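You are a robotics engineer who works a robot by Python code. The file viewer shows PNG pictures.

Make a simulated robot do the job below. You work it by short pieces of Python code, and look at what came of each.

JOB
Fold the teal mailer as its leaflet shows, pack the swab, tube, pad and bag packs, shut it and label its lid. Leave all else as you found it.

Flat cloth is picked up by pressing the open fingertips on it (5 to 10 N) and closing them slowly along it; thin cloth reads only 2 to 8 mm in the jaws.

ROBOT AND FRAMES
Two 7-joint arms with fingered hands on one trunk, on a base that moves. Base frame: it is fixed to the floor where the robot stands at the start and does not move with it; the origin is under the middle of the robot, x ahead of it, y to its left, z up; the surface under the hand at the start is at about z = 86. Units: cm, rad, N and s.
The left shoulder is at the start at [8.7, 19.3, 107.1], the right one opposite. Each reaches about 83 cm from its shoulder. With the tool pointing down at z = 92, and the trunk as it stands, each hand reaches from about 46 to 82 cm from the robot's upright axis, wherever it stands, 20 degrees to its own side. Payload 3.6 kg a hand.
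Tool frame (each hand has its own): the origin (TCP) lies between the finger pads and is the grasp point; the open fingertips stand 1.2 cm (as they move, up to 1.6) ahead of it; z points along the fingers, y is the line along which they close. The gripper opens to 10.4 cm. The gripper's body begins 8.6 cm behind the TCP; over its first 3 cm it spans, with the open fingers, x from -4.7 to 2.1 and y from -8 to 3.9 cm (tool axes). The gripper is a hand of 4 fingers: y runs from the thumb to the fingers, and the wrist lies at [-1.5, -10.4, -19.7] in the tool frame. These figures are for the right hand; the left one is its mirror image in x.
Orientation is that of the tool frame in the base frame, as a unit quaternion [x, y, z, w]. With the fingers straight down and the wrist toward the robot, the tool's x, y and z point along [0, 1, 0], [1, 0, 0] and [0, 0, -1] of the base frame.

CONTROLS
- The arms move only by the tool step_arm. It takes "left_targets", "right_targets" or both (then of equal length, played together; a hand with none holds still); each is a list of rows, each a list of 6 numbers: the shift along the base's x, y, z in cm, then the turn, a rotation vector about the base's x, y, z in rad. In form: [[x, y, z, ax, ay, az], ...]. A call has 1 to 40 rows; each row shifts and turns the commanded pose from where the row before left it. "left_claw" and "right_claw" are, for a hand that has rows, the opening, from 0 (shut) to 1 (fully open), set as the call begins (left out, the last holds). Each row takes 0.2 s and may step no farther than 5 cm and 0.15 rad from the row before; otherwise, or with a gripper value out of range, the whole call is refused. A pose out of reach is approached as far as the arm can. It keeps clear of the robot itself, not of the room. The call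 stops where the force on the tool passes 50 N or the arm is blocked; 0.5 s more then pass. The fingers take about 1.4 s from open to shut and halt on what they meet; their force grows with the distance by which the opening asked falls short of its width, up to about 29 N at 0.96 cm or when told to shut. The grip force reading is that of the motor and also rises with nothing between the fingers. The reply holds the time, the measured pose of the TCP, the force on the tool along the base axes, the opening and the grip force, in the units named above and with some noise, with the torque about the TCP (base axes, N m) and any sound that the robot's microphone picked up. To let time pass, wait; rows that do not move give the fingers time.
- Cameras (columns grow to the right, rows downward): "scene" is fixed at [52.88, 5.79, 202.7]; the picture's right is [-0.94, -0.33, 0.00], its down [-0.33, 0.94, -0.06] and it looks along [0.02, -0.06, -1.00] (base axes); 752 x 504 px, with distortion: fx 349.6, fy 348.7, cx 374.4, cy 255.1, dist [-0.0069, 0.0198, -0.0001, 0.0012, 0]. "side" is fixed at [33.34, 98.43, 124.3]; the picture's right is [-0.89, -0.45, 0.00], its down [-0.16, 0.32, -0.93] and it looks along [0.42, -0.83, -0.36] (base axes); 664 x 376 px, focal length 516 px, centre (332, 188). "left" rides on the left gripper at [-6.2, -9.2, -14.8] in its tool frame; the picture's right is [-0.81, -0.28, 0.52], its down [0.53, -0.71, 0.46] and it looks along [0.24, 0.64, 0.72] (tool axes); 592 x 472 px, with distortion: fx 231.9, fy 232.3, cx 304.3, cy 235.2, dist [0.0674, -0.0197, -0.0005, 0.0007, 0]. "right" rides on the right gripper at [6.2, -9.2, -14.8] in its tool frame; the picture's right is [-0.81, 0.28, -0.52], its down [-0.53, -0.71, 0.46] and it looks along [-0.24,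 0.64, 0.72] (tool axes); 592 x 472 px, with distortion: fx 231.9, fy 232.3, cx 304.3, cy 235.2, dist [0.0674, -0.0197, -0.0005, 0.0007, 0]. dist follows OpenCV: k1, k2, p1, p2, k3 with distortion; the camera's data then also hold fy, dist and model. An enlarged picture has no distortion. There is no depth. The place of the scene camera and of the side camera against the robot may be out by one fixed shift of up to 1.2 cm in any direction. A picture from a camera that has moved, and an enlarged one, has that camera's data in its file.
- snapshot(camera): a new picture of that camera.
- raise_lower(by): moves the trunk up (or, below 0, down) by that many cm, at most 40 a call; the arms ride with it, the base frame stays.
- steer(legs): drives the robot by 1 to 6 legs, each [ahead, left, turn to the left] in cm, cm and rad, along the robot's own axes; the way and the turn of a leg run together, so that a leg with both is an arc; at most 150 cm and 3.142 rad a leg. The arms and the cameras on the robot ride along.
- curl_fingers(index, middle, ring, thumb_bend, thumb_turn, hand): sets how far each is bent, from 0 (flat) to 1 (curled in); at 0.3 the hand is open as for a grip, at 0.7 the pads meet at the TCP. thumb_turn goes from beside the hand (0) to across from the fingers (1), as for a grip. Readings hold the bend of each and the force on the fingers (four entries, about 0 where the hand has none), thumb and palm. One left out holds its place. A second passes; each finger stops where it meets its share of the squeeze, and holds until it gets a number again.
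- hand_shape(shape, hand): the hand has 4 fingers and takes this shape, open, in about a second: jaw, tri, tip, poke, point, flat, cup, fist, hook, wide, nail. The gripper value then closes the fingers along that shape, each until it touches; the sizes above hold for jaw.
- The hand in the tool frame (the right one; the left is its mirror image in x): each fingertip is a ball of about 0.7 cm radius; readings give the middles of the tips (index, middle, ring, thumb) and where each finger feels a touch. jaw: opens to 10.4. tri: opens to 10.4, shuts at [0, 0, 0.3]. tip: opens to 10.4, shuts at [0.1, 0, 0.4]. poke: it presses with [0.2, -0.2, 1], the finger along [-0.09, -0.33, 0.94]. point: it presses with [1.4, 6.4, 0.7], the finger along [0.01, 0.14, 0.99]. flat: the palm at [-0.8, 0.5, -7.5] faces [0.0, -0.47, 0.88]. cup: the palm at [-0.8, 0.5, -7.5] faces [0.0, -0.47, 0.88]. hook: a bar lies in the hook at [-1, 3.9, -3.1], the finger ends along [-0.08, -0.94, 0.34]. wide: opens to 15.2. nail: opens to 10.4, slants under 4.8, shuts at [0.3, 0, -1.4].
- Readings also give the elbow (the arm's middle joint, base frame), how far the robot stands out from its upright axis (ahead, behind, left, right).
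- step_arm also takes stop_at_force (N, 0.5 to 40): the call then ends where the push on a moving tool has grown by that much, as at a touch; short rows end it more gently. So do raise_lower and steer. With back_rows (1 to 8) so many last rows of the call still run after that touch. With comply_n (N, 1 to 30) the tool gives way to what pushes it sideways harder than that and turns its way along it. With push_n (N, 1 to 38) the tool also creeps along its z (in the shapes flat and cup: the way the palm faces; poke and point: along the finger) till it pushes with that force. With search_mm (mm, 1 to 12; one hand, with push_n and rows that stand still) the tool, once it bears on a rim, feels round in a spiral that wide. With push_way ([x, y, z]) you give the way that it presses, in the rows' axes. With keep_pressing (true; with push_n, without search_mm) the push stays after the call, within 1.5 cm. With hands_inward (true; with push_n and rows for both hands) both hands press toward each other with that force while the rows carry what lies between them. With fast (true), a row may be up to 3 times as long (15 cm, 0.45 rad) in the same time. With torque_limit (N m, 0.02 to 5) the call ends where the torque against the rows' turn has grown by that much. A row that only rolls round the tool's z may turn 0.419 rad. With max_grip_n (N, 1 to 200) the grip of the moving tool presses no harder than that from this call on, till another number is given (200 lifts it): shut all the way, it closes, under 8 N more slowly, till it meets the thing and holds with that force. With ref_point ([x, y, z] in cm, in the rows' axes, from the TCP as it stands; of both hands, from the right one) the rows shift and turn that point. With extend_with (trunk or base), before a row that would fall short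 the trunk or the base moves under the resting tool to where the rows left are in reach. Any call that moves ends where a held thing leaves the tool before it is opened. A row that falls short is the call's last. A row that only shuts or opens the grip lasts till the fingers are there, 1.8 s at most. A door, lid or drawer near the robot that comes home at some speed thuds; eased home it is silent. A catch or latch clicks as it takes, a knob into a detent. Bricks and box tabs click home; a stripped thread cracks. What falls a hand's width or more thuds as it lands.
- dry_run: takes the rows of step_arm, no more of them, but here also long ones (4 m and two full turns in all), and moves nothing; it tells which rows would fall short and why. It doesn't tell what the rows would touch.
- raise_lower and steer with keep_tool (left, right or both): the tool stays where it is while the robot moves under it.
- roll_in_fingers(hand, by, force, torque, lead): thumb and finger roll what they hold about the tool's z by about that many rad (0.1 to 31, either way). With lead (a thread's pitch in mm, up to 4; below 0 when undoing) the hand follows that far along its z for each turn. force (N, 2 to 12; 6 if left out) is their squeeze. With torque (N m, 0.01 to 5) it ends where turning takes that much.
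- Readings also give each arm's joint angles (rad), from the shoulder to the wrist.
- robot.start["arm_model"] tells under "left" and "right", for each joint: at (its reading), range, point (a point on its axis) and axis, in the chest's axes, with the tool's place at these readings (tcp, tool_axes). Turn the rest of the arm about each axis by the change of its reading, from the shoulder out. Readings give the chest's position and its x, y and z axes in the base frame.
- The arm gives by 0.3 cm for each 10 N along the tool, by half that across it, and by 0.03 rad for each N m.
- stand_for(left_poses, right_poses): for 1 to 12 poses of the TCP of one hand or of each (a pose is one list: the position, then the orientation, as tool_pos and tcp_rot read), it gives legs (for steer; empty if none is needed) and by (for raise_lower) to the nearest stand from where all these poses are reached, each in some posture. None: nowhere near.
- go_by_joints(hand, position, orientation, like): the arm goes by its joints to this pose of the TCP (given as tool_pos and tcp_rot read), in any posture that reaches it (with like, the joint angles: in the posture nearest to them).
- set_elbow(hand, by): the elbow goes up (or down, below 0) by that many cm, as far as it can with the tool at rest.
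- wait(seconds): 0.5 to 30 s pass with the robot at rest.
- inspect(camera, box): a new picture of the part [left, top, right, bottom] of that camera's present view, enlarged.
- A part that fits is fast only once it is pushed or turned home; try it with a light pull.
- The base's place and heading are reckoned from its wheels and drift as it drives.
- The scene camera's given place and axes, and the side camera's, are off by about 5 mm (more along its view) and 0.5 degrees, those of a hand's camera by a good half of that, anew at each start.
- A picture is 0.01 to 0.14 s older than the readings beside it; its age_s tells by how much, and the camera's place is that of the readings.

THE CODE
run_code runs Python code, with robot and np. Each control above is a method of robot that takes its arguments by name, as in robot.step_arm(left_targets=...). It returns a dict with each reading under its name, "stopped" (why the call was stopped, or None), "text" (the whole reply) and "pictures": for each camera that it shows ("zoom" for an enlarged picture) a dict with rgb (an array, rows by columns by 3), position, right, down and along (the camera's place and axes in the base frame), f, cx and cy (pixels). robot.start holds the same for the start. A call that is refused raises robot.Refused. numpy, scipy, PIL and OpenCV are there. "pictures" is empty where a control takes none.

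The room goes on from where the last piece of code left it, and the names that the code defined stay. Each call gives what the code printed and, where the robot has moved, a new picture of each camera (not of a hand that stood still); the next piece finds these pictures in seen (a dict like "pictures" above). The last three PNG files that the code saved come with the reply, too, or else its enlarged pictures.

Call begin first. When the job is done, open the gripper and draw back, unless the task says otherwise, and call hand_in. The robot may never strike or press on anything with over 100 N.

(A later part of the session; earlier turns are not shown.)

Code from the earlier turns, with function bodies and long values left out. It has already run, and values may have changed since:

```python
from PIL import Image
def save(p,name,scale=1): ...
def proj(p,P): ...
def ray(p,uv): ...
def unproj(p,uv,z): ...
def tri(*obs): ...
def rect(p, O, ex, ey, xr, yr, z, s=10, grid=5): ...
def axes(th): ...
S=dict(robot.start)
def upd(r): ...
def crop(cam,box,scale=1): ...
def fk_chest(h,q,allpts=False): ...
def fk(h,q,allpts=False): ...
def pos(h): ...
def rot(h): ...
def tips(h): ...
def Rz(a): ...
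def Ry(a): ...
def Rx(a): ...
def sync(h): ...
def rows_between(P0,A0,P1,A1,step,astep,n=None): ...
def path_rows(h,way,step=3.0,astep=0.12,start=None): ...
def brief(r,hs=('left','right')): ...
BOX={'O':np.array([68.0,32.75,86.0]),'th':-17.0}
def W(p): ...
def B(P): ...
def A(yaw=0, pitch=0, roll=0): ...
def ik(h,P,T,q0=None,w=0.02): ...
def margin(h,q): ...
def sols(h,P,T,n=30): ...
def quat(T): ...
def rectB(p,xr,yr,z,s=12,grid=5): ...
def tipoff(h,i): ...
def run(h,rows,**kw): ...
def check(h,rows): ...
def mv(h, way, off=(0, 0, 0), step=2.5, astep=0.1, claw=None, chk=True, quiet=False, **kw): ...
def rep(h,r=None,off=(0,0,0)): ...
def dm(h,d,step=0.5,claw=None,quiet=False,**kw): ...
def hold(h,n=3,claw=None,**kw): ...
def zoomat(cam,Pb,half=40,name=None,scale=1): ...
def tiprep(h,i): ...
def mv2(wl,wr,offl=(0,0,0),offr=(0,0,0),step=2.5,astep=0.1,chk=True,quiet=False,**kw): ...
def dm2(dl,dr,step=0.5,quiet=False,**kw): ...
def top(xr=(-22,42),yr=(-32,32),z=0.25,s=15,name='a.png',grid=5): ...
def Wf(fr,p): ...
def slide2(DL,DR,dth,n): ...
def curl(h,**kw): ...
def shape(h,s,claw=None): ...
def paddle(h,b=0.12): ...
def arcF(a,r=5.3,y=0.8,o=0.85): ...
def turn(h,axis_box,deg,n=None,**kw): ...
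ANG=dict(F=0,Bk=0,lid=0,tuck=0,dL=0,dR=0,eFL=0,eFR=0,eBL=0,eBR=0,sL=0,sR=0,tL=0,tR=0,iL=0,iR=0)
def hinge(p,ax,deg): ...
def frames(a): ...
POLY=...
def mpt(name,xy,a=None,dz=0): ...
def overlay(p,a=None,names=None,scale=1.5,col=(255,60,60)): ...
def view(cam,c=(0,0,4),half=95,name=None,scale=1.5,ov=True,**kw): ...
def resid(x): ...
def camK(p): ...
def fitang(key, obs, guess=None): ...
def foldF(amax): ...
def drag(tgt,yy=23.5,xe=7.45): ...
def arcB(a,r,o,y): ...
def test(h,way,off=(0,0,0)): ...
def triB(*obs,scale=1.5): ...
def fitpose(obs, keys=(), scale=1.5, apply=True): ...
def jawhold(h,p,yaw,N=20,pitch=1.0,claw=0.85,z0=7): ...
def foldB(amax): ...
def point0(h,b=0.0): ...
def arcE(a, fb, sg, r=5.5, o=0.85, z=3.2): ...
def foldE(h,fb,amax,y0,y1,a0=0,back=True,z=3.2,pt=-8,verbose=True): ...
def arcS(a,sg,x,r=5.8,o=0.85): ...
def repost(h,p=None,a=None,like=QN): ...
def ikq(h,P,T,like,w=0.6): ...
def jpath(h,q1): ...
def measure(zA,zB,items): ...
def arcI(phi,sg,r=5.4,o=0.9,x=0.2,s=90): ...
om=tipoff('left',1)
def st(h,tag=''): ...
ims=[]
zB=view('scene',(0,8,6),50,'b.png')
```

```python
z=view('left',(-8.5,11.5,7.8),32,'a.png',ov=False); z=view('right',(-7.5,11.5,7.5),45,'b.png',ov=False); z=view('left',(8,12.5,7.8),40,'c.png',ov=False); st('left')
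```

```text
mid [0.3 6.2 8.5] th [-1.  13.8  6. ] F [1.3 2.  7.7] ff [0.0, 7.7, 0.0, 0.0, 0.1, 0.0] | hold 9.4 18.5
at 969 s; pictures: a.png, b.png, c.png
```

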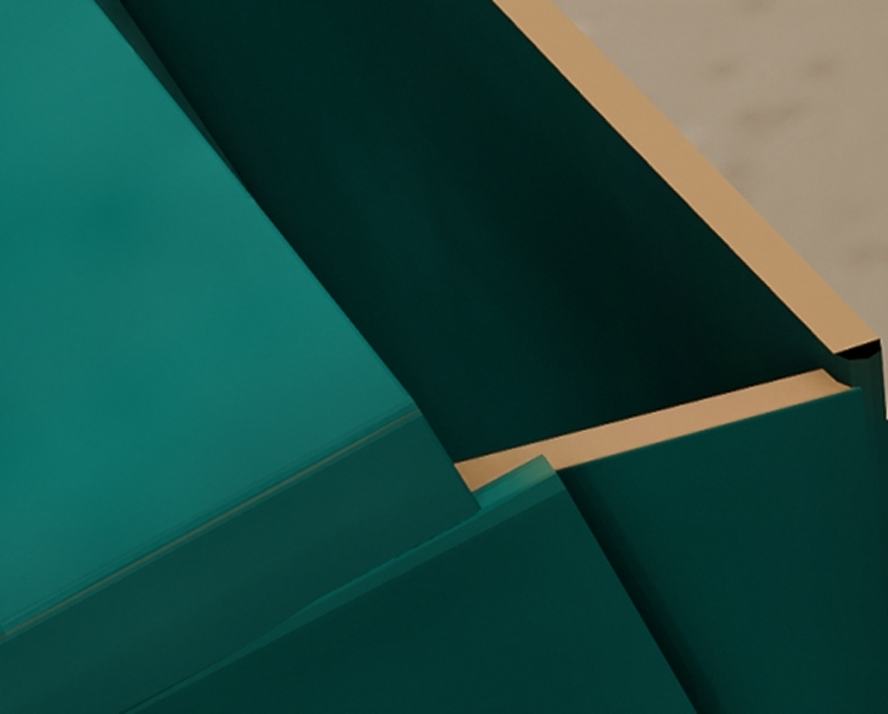

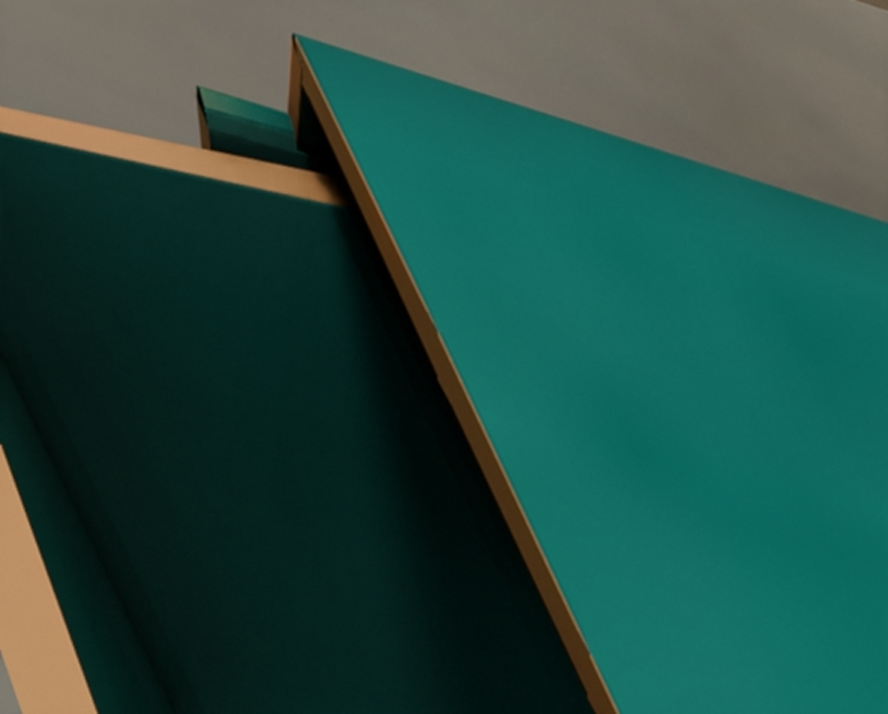

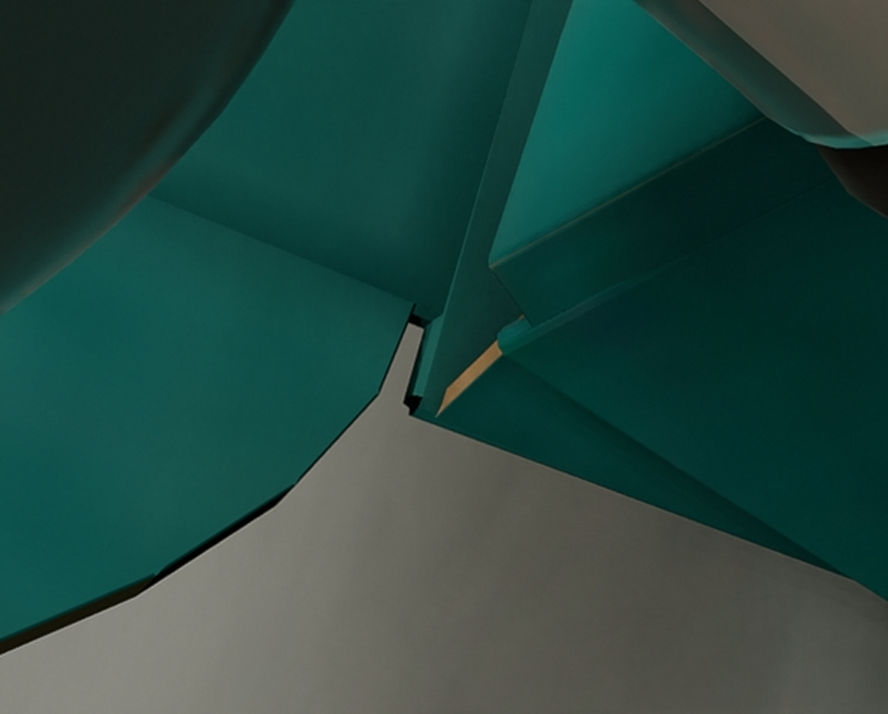

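```python
r=hold('left',1); st('left'); rep('right')
print(B(tips('left')).round(2)); print(B(tips('right')).round(2))
view('side',(0,8,5),70,'a.png',ov=False)
view('right',(0,11,5),120,'b.png',ov=False)
view('left',(0,11,5),120,'c.png',ov=False)
```

```text
mid [0.3 6.2 8.5] th [-1.  13.7  6. ] F [0.6 2.1 7.8] ff [0.1, 7.8, 0.0, 0.0, 0.0, 0.0] | hold 9.9 17.8
  right pt [ 0.11 -3.09  1.3 ] F [-2.2 -1.7 27.5] ff [0.1, 9.9, 0.1, 0.0, 17.8, 0.0] w 8.8 
[[-1.36  6.38  8.43]
 [ 0.33  6.18  8.53]
 [ 2.06  6.47  8.8 ]
 [-1.05 13.75  6.03]]
[[ 3.76  0.59  0.99]
 [ 4.93 -0.74  1.03]
 [ 5.85 -1.94  1.4 ]
 [-4.11 -6.35  0.97]]
at 970 s; pictures: scene, side, a.png, b.png, c.png
```

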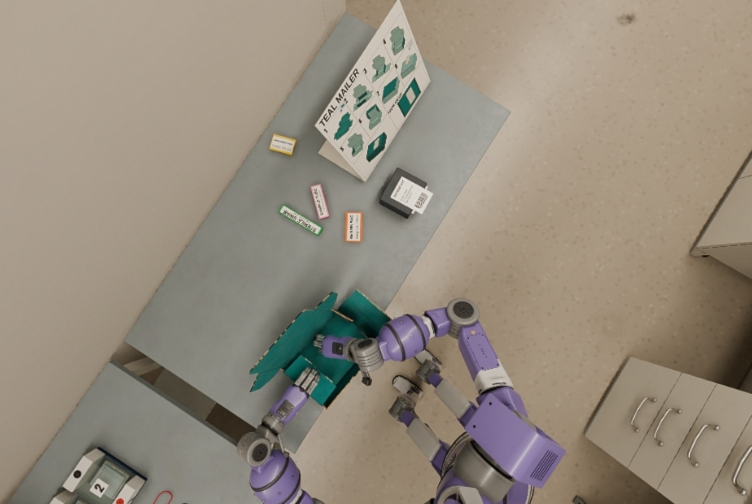

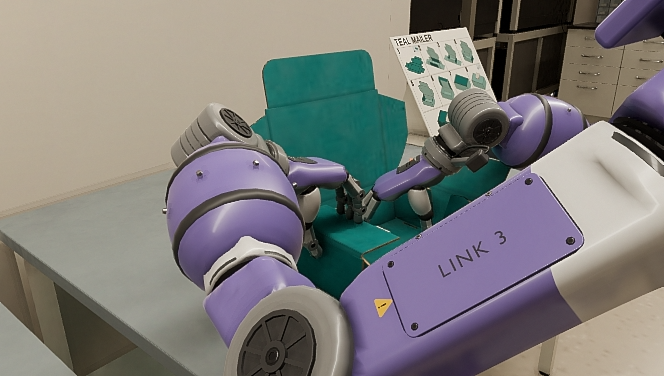

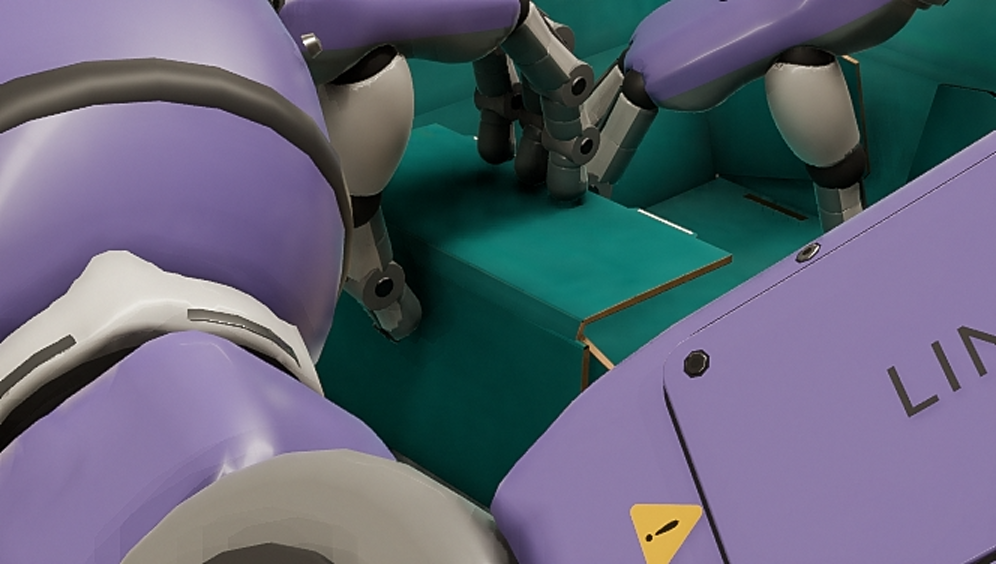

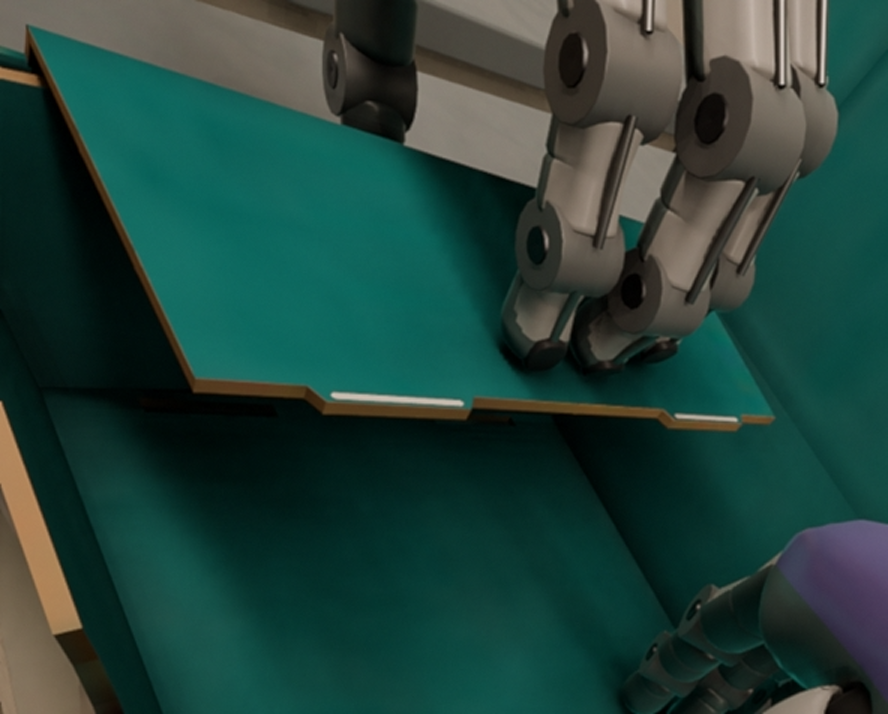

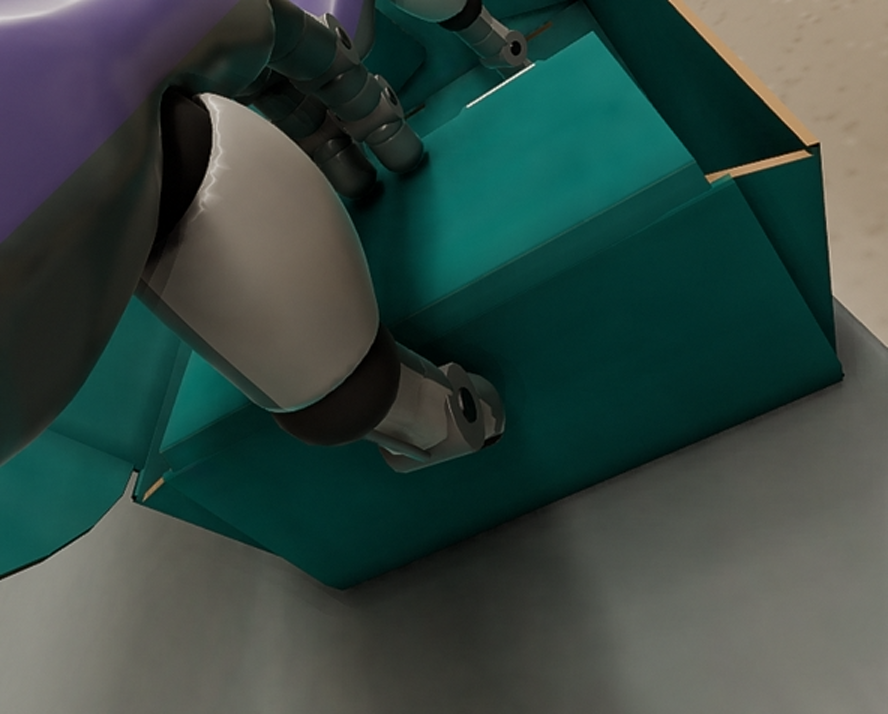

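```python
for k,v in POLY.items(): print(k,np.round(v,2).tolist())
for n in ['eFL','eBL']:
    print(n,[mpt(n,p).round(1).tolist() for p in POLY[n]])
view('left',(-7,12,7),60,'a.png',ov=False)
view('left',(7,12,7),60,'b.png',ov=False)
view('side',(-7,12,7),30,'c.png',ov=False)
```

```text
floor [[-7.87, -12.2], [7.87, -12.2], [7.87, 12.2], [-7.87, 12.2]]
F [[-7.87, -12.0], [-15.12, -12.0], [-15.12, 12.0], [-7.87, 12.0]]
Bk [[7.87, -12.0], [15.07, -12.0], [15.07, 12.0], [7.87, 12.0]]
lid [[15.07, -11.2], [30.52, -11.2], [30.52, 11.2], [15.07, 11.2]]
tuck [[30.52, -10.7], [35.5, -10.7], [36.7, -10.0], [37.17, -8.7], [37.17, 8.7], [36.7, 10.0], [35.5, 10.7], [30.52, 10.7]]
dL [[15.3, 11.2], [15.6, 12.3], [16.6, 13.9], [18.7, 15.7], [22.0, 17.5], [27.6, 17.5], [29.8, 11.2]]
eFL [[-8.2, 12.0], [-8.2, 19.1], [-8.5, 19.4], [-13.3, 19.4], [-14.6, 16.9], [-14.9, 12.0]]
eBL [[8.2, 12.0], [8.2, 19.1], [8.5, 19.4], [13.3, 19.4], [14.6, 16.9], [14.9, 12.0]]
sL [[-7.95, 12.25], [-7.95, 19.6], [7.95, 19.6], [7.95, 12.25]]
tL [[-7.6, 19.6], [-7.6, 20.2], [7.6, 20.2], [7.6, 19.6]]
iL [[-7.6, 20.2], [-7.3, 27.27], [7.3, 27.27], [7.6, 20.2]]
dR [[15.3, -11.2], [15.6, -12.3], [16.6, -13.9], [18.7, -15.7], [22.0, -17.5], [27.6, -17.5], [29.8, -11.2]]
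eFR [[-8.2, -12.0], [-8.2, -19.1], [-8.5, -19.4], [-13.3, -19.4], [-14.6, -16.9], [-14.9, -12.0]]
eBR [[8.2, -12.0], [8.2, -19.1], [8.5, -19.4], [13.3, -19.4], [14.6, -16.9], [14.9, -12.0]]
sR [[-7.95, -12.25], [-7.95, -19.6], [7.95, -19.6], [7.95, -12.25]]
tR [[-7.6, -19.6], [-7.6, -20.2], [7.6, -20.2], [7.6, -19.6]]
iR [[-7.6, -20.2], [-7.3, -27.27], [7.3, -27.27], [7.6, -20.2]]
eFL [[-7.9, 12.0, 0.4], [-1.1, 12.0, 2.1], [-0.8, 12.0, 2.5], [-2.0, 12.0, 7.2], [-4.7, 12.0, 7.8], [-9.5, 12.0, 6.9]]
eBL [[7.9, 12.0, 0.4], [0.9, 12.0, 1.5], [0.7, 12.0, 1.9], [1.4, 12.0, 6.6], [4.0, 12.0, 7.5], [8.9, 12.0, 7.1]]
at 970 s; pictures: a.png, b.png, c.png
```

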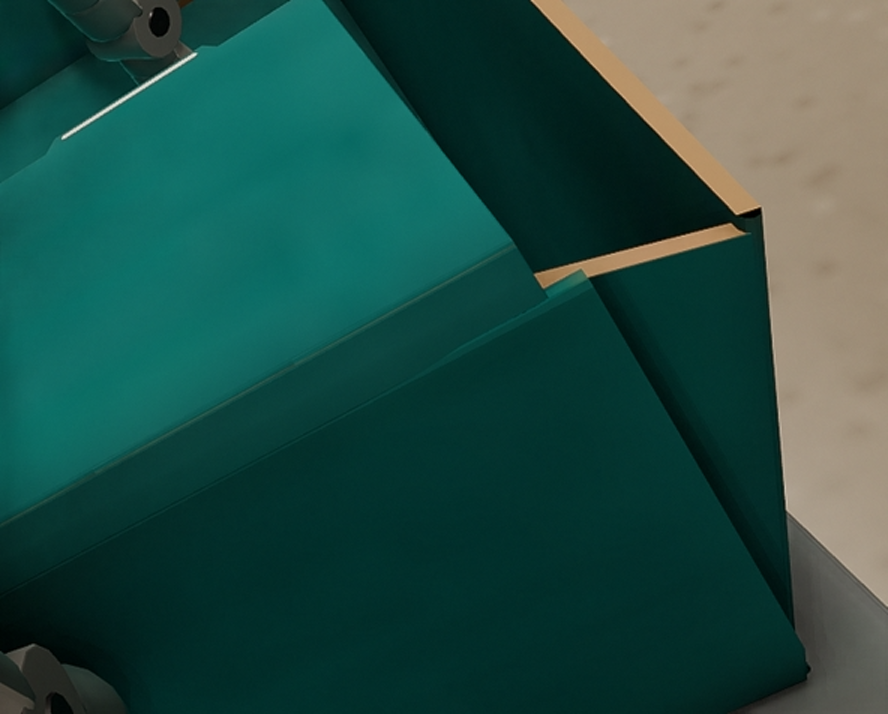

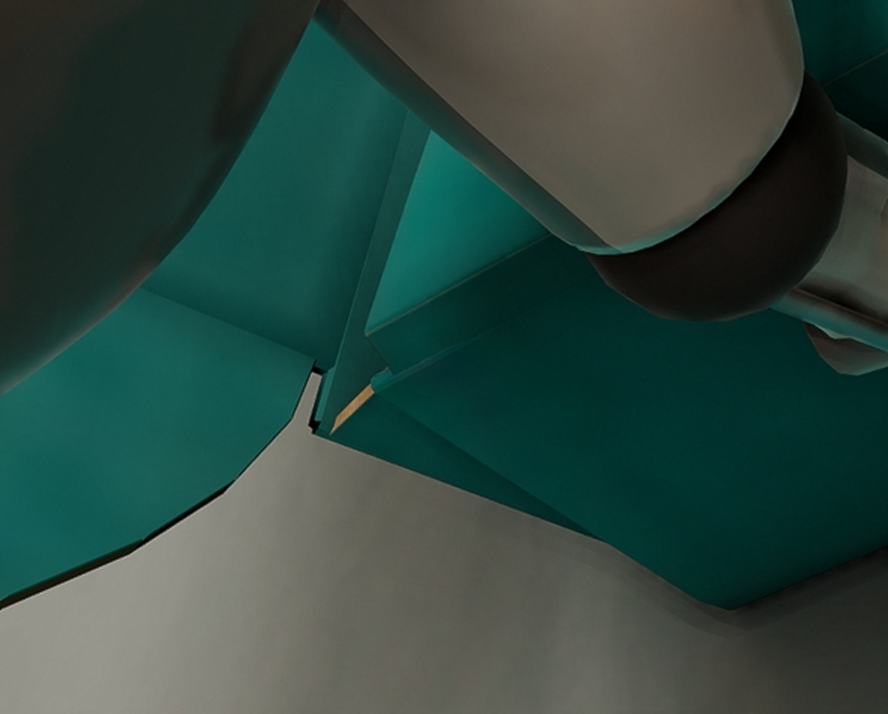

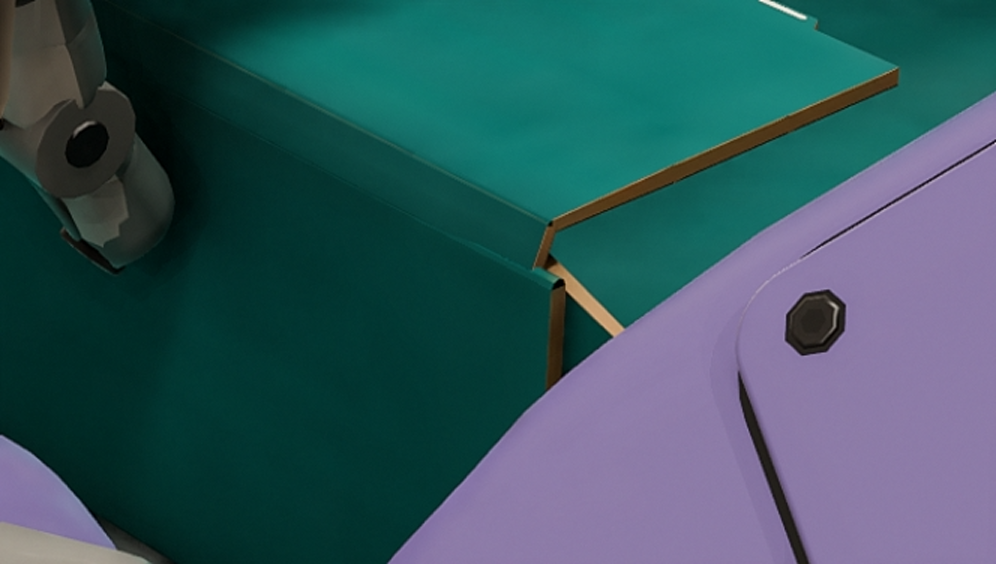

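```python
print(S['right_joint angles'], S['right_elbow'], S['chest position'], S['right_bend'])
print([j['range'] for j in robot.start['arm_model']['right']['joints']] if 'joints' in robot.start['arm_model']['right'] else robot.start['arm_model']['right'])
oR=np.array([-1.1,5.9,0.4])
for yaw in (10,25):
  for p in (-15,-25,-32):
    print(yaw,p,end=' '); test('right',[((4,-2,12),None),((-1.5,-3,11),A(yaw,p)),((-1.5,-3,1),None)],oR)
```

```text
[1.107, 0.583, -0.915, 1.979, 0.63, -1.267, 0.447] [25.02, 9.34, 100.3] [15.7, 48.26, 121.23] [0.36, 0.36, 0.36, 0.36, 0.98]
{'at': [2.59635, 0.22724, -1.25734, 1.95529, -1.67621, 1.89141, -1.46416], 'range': [[-1.15192, 2.96706], [-0.40143, 2.56563], [-2.56563, 2.56563], [0.03491, 2.51327], [-2.86234, 2.86234], [-2.00713, 2.00713], [-3.00197, 3.00197]], 'point': [[2.0, -12.46, 0.0], [2.0, -19.26, 0.0], [6.73, -21.37, 7.8], [17.32, -23.59, 26.99], [15.47, -14.49, 29.67], [8.99, 3.99, 29.78], [14.2, 3.99, 28.01]], 'axis': [[0.0, -1.0, 0.0], [0.855, 0.0, -0.5187], [0.5053, -0.2253, 0.833], [-0.8494, -0.3004, 0.434], [-0.3308, 0.9437, 0.0057], [-0.3196, -0.1064, -0.9416], [0.9469, -0.0001, -0.3214]], 'slides': [False, False, False, False, False, False, False], 'tcp': [28.73, 5.49, 19.35], 'tool_axes': [[0.0001, 1.0, 0.0], [0.8266, -0.0001, 0.5628], [0.5628, -0.0001, -0.8266]]}
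10 -15 right every row is in reach
10 -25 right every row is in reach
10 -32 right every row is in reach
25 -15 right every row is in reach
25 -25 right every row is in reach
25 -32 right every row is in reach
at 970 s; pictures: scene, side
```

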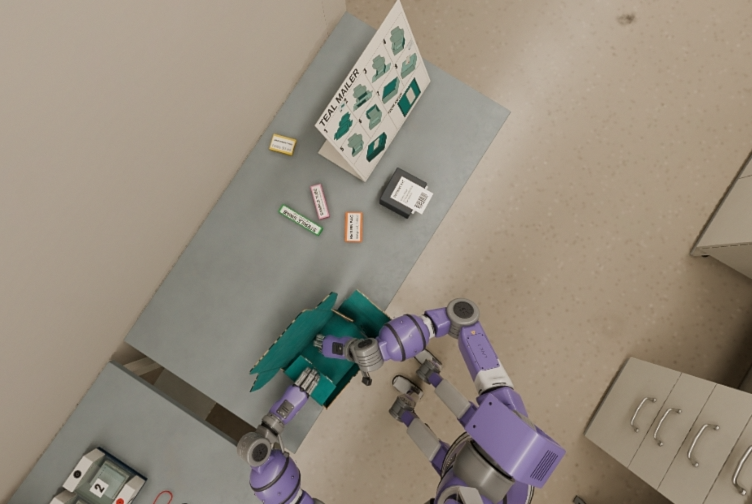

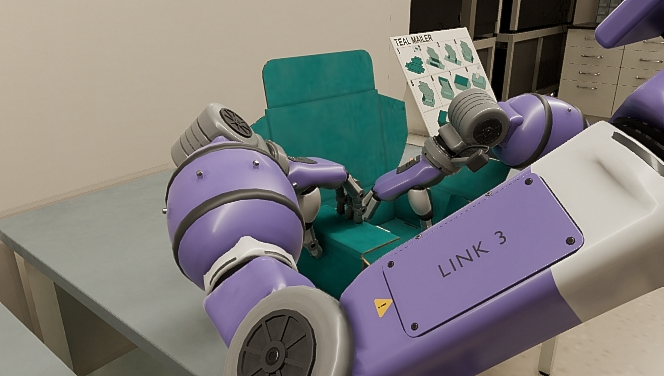

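```python
dm('right',(0,0,3),step=0.6); st('left')
mv('right',[((4.0,-2.5,11.5),None),((-1.7,-3.5,11.0),A(15,-30))],off=oR,step=1.5,claw=1.0)
curl('right',thumb_bend=0.37)
print(B(tips('right')).round(2), S['right_fingertips'], S['right_bend'], S['right_joint angles']); st('left')
view('right',(-6,0,5),230,'a.png')
view('side',(-5,-2,8),110,'b.png',ov=False)
```

```text
right pt [ 0.07 -3.1   2.83] F [ 0.3 -0.6 -0.1] ff [0.1, 0.0, 0.0, 0.0, 0.0, 0.0] w 8.88 
 mid [0.4 6.5 8.6] th [-1.  13.8  6.1] F [-0.4  0.6  7.6] ff [0.0, 8.7, 0.1, 0.0, 0.0, 0.1] | hold 0.0 0.0
  right pt [-1.78 -3.42 11.1 ] F [-0.2  0.6 -0.5] ff [0.0, 0.0, 0.0, 0.1, 0.0, 0.1] w 9.93 
[[ -2.17  -1.83  11.17]
 [ -1.76  -3.46  11.12]
 [ -1.18  -5.    11.3 ]
 [-11.23  -4.7   16.62]] [[0.6, 5.84, 0.3], [-1.08, 5.84, 0.36], [-2.72, 5.89, 0.12], [0.18, -5.11, 0.33]] [0.3, 0.3, 0.3, 0.35, 0.97] [1.67, 0.469, -1.087, 1.925, 1.267, -1.92, 1.105]
 mid [0.4 6.4 8.5] th [-0.9 13.7  6.1] F [ 0.7 -0.6  5.8] ff [0.0, 6.3, 0.1, 0.0, 0.0, 0.0] | hold 0.1 0.1
at 976 s; pictures: scene, right, side, a.png, b.png
```

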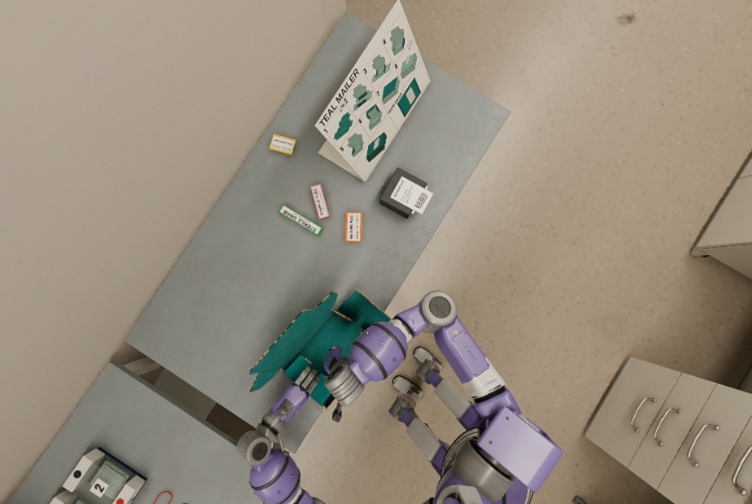

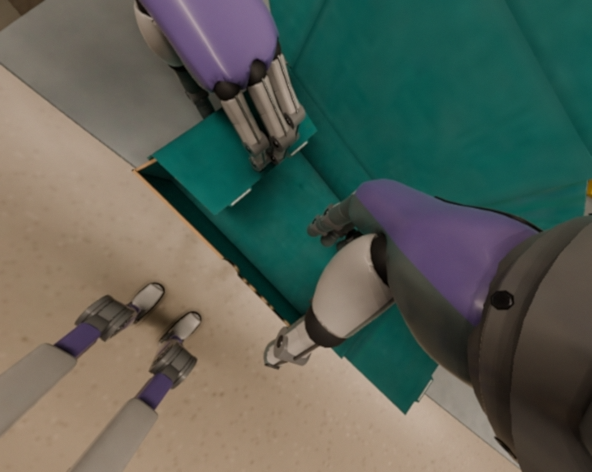

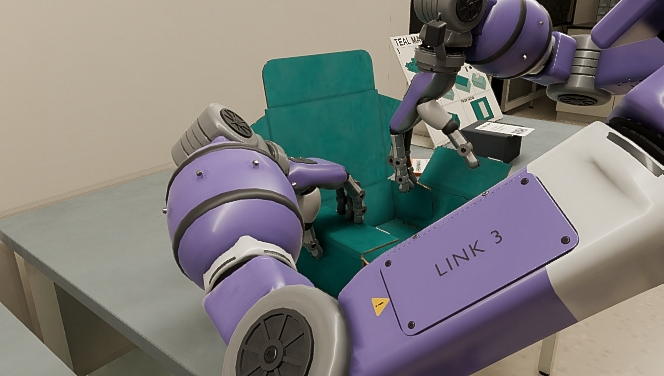

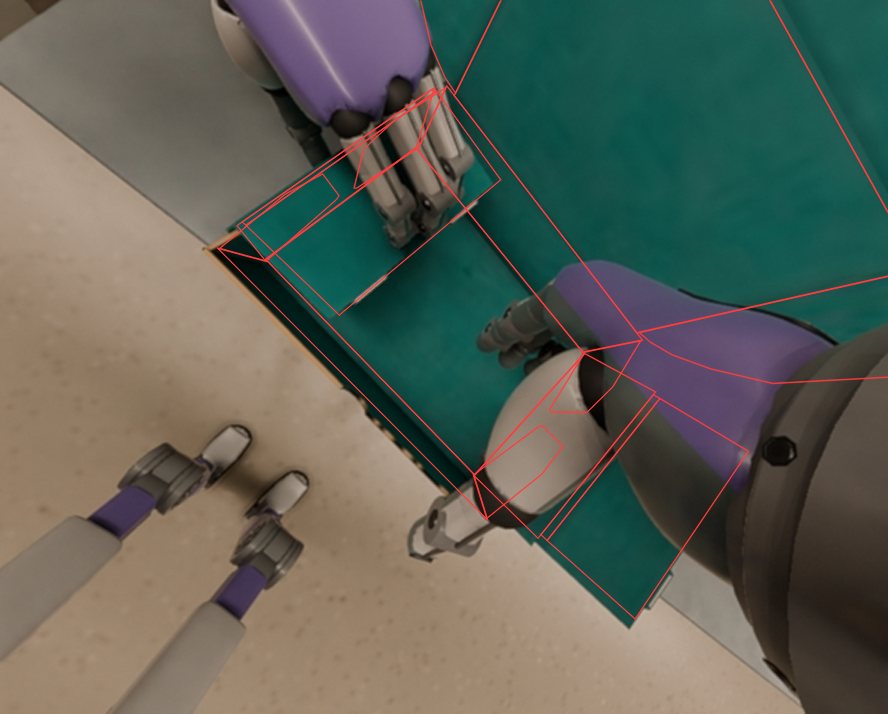

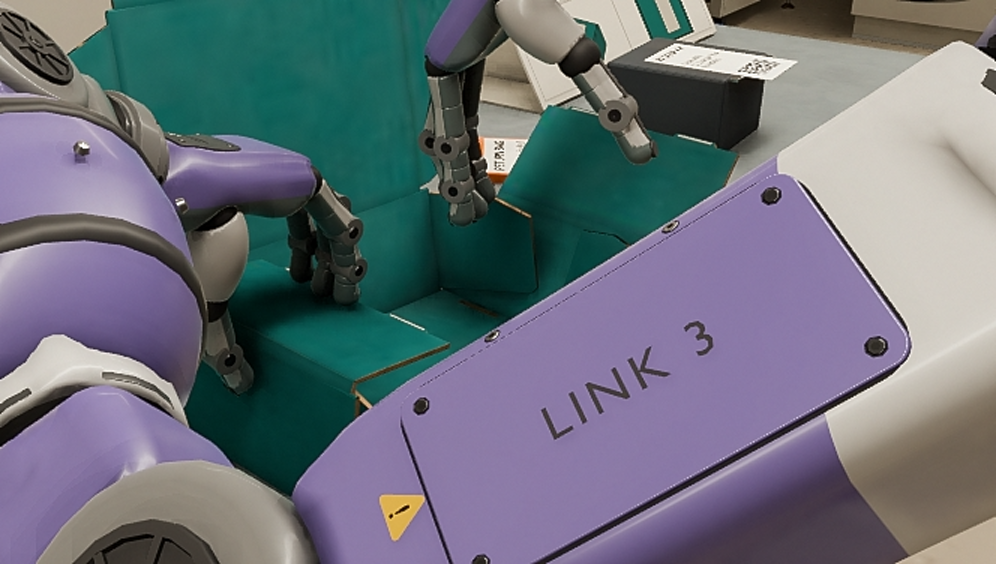

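```python
mv('right',[((-2.4,-3.5,9.0),None),((-2.4,-3.5,4.0),None)],off=oR,step=1.0)
for i in range(6):
    dm('right',(0,0,-0.5),step=0.25,quiet=True); st('right'); 
    ff=S['right_finger forces']
    if ff[4]>2 or sum(ff[:3])>4: break
st('left')
view('right',(-6,0,5),230,'a.png')
view('side',(-5,-2,8),110,'b.png',ov=False)
```

```text
right pt [-2.58 -3.55  4.  ] F [-0.1  0.3 -0.8] ff [0.1, 0.0, 0.1, 0.0, 0.0, 0.1] w 9.48 
 mid [-2.6 -3.6  3.5] th [-12.   -4.9   9. ] F [-0.3 -0.3 -0.6] ff [0.0, 0.0, 0.0, 0.0, 0.0, 0.1] | hold 6.5 0.0
 mid [-2.6 -3.5  2.9] th [-12.   -4.7   8.5] F [ 0.5  0.8 -0.5] ff [0.0, 0.0, 0.0, 0.0, 0.0, 0.1] | hold 5.3 0.1
 mid [-2.6 -3.5  2.5] th [-12.1  -4.8   8. ] F [ 0.1 -0.1  0.3] ff [0.0, 0.0, 0.0, 0.0, 0.0, 0.0] | hold 5.8 0.0
 mid [-2.6 -3.6  2. ] th [-12.1  -4.9   7.5] F [-0.2  0.2  0.1] ff [0.0, 0.0, 0.0, 0.0, 0.0, 0.0] | hold 5.8 0.1
 mid [-2.5 -3.6  1.7] th [-12.   -4.9   7.2] F [0.5 0.6 0.6] ff [0.0, 0.1, 0.0, 0.0, 0.1, 0.1] | hold 5.9 0.0
 mid [-2.7 -3.4  1.1] th [-12.1  -4.7   6.6] F [ 0.3 -0.1  2.7] ff [0.1, 2.4, 0.1, 0.0, 0.1, 0.0] | hold 5.7 0.0
 mid [0.4 6.2 8.3] th [-1.  13.6  5.9] F [ 0.7 -0.2  5.7] ff [0.1, 5.7, 0.1, 0.0, 0.0, 0.0] | hold 2.4 0.1
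at 983 s; pictures: scene, right, side, a.png, b.png
```

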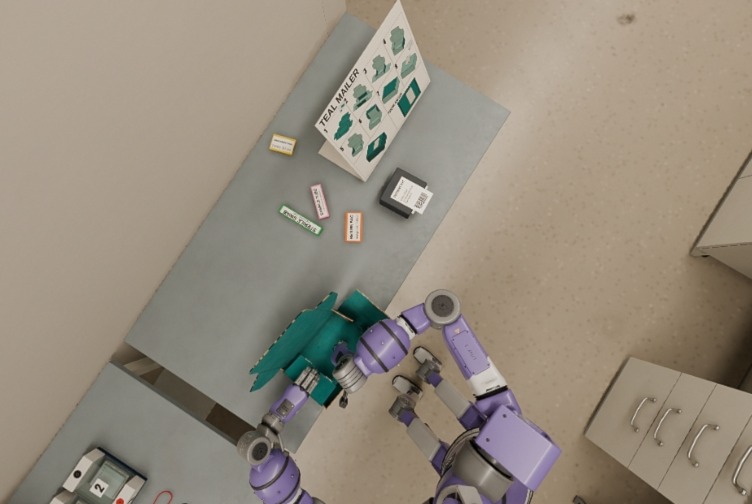

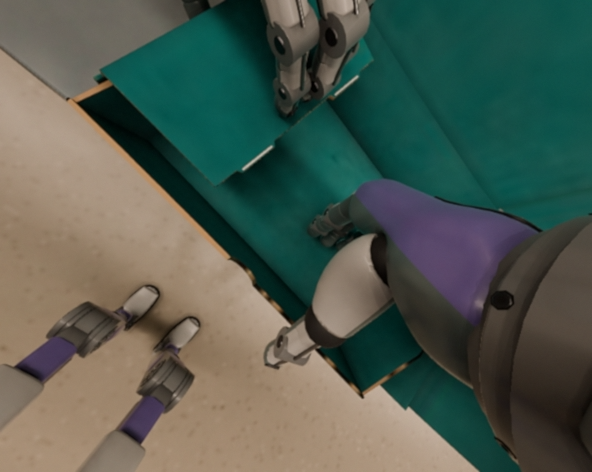

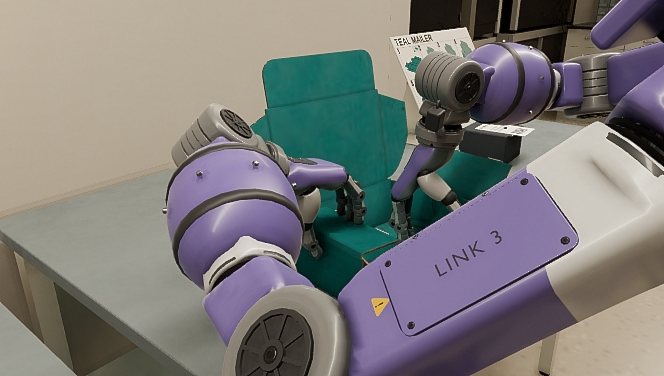

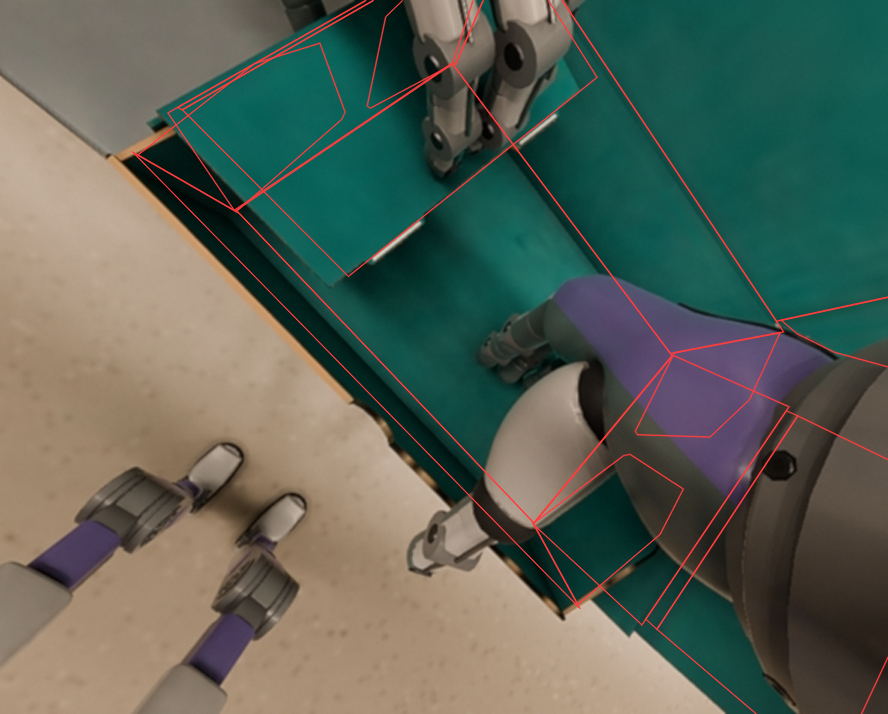

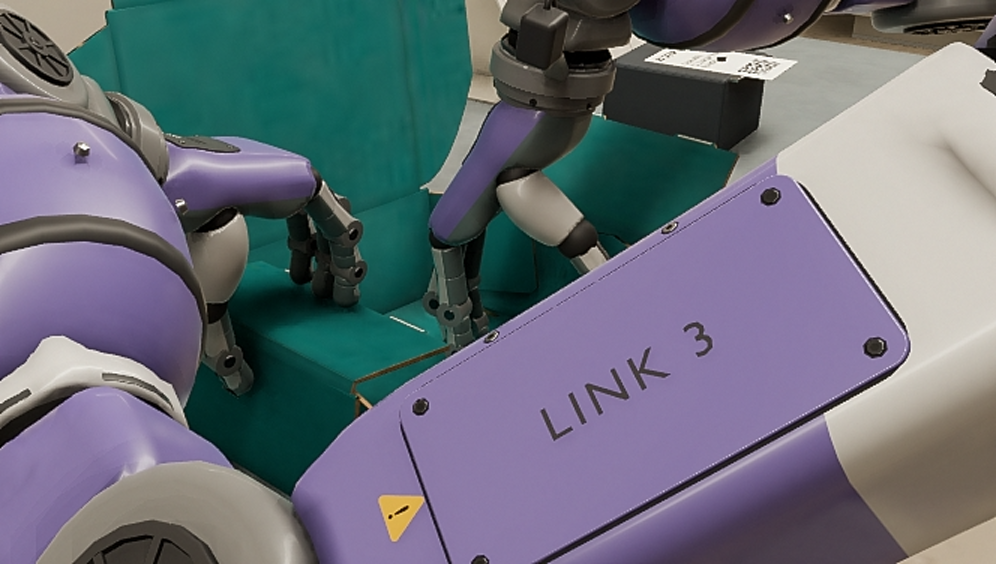

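```python
for i in range(4):
    dm('right',(0,0,-0.25),step=0.25,quiet=True); st('right')
    if sum(S['right_finger forces'][:3])>12: break
dm('left',(0,0,0.6),step=0.2,quiet=True); st('left')
for b in (0.42,0.47,0.51):
    curl('right',thumb_bend=b); st('right',str(b)); print(S['right_fingertips'],S['right_bend'])
    if S['right_finger forces'][4]>7: break
view('right',(-6,0,5),230,'a.png')
view('left',(-7,12,7),90,'b.png',ov=False)
```

```text
mid [-2.6 -3.4  1.1] th [-12.   -4.7   6.6] F [1.  0.2 6.8] ff [0.1, 6.6, 0.1, 0.0, 0.0, 0.0] | hold 5.9 0.1
 mid [-2.6 -3.7  1.1] th [-11.9  -4.8   6.4] F [ 1.5 -0.3  9.5] ff [0.0, 9.7, 0.1, 0.1, 0.0, 0.1] | hold 5.8 0.1
 mid [-2.5 -3.5  1.1] th [-11.8  -4.7   6.3] F [ 1.5 -0.3 12. ] ff [1.6, 10.7, 0.1, 0.0, 0.0, 0.0] | hold 5.7 0.0
 mid [0.3 6.2 8.9] th [-1.1 13.7  6.4] F [-0.3  1.2  1.1] ff [0.0, 0.4, 0.1, 0.0, 0.4, 0.0] | hold 10.6 0.0
0.42 mid [-2.5 -3.5  1.1] th [-11.3  -4.5   6. ] F [ 1.   0.8 12.4] ff [1.5, 10.5, 0.0, 0.0, 0.0, 0.0] | hold 0.7 0.8
[[0.6, 5.84, 0.3], [-1.07, 5.51, 0.43], [-2.72, 5.89, 0.12], [0.25, -4.55, 0.31]] [0.3, 0.33, 0.3, 0.45, 0.98]
0.47 mid [-2.6 -3.5  1.1] th [-10.4  -4.1   5.5] F [ 0.6 -0.6 12.3] ff [0.3, 10.7, 0.0, 0.0, 2.3, 0.0] | hold 0.7 1.1
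[[0.6, 5.84, 0.3], [-1.07, 5.51, 0.43], [-2.72, 5.89, 0.12], [0.42, -3.35, 0.32]] [0.3, 0.33, 0.3, 0.52, 0.97]
0.51 mid [-2.5 -3.7  1. ] th [-10.5  -4.1   5.4] F [ 0.5 -0.5 11.6] ff [7.1, 3.3, 0.1, 0.0, 2.3, 0.1] | hold 0.5 2.9
[[0.6, 5.84, 0.3], [-1.15, 5.49, 0.35], [-2.72, 5.89, 0.12], [0.55, -3.42, 0.33]] [0.3, 0.33, 0.3, 0.51, 0.97]
at 992 s; pictures: scene, right, left, side, a.png, b.png
```

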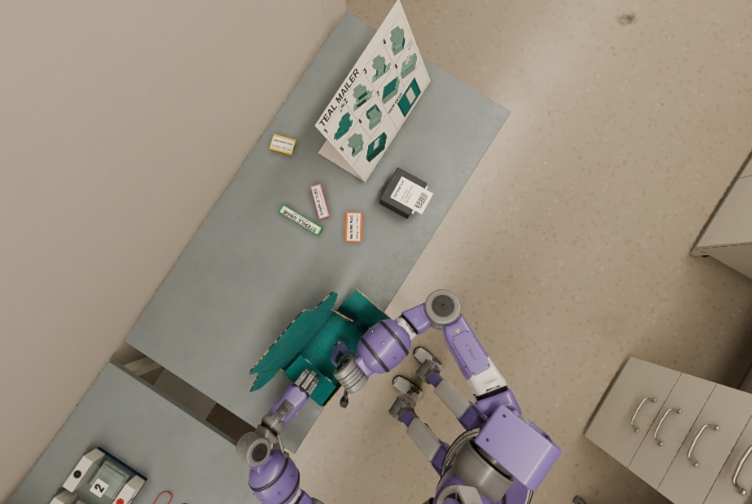

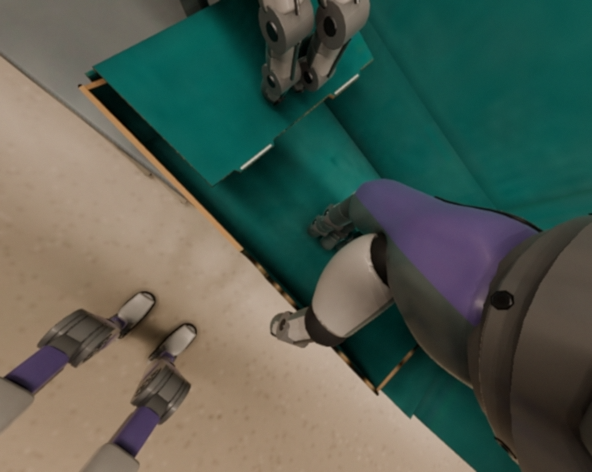

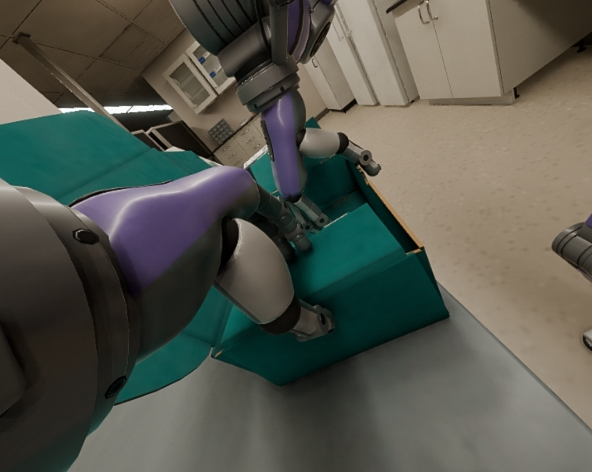

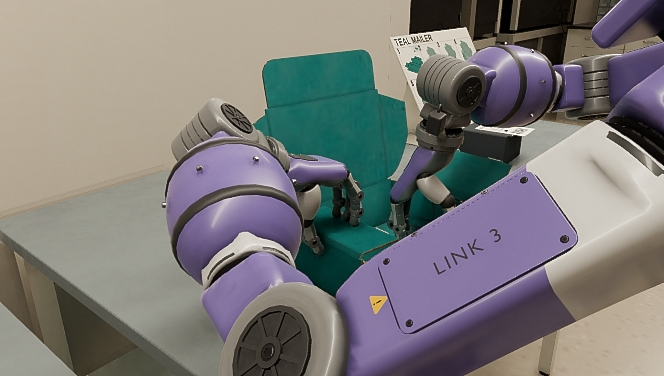

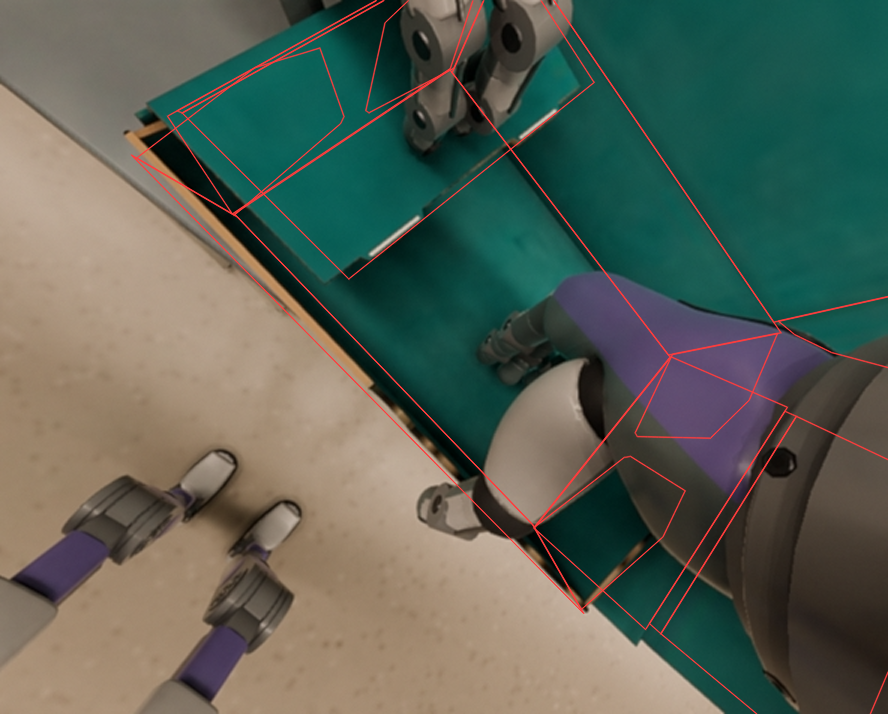

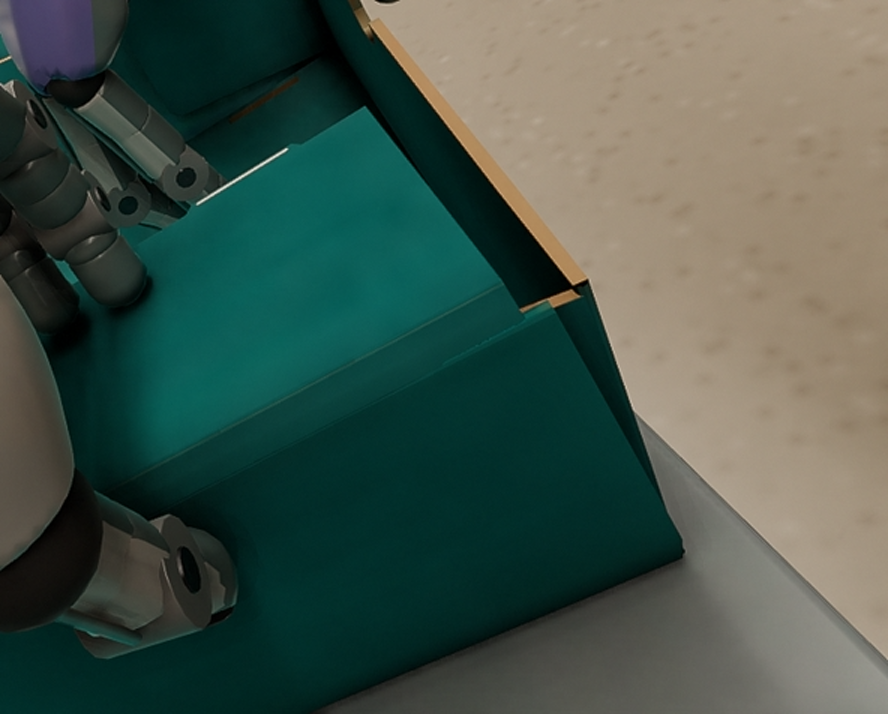

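```python
dm('right',(0,0,-0.2),step=0.2,quiet=True)
curl('right',thumb_bend=0.55); st('right'); print(S['right_fingertips'],S['right_bend']); st('left')
zr=view('right',(-6,0,5),230,'a.png')
zl=view('left',(-3,12,5),150,'b.png')
zs=view('scene',(0,0,5),70,'c.png')
```

```text
mid [-2.4 -3.6  1. ] th [-9.9 -4.1  5. ] F [-0.8 -0.9 15.4] ff [11.7, 3.4, 0.0, 0.0, 1.3, 0.0] | hold 0.5 1.5
[[0.6, 5.84, 0.3], [-1.13, 5.55, 0.35], [-2.72, 5.89, 0.12], [0.33, -2.8, 0.28]] [0.31, 0.33, 0.3, 0.54, 0.98]
 mid [0.2 6.8 8.9] th [-1.1 13.7  6.7] F [0.2 1.1 1.2] ff [0.0, 0.5, 0.0, 0.1, 1.5, 0.0] | hold 3.4 1.3
at 995 s; pictures: scene, right, left, side, a.png, b.png, c.png
```

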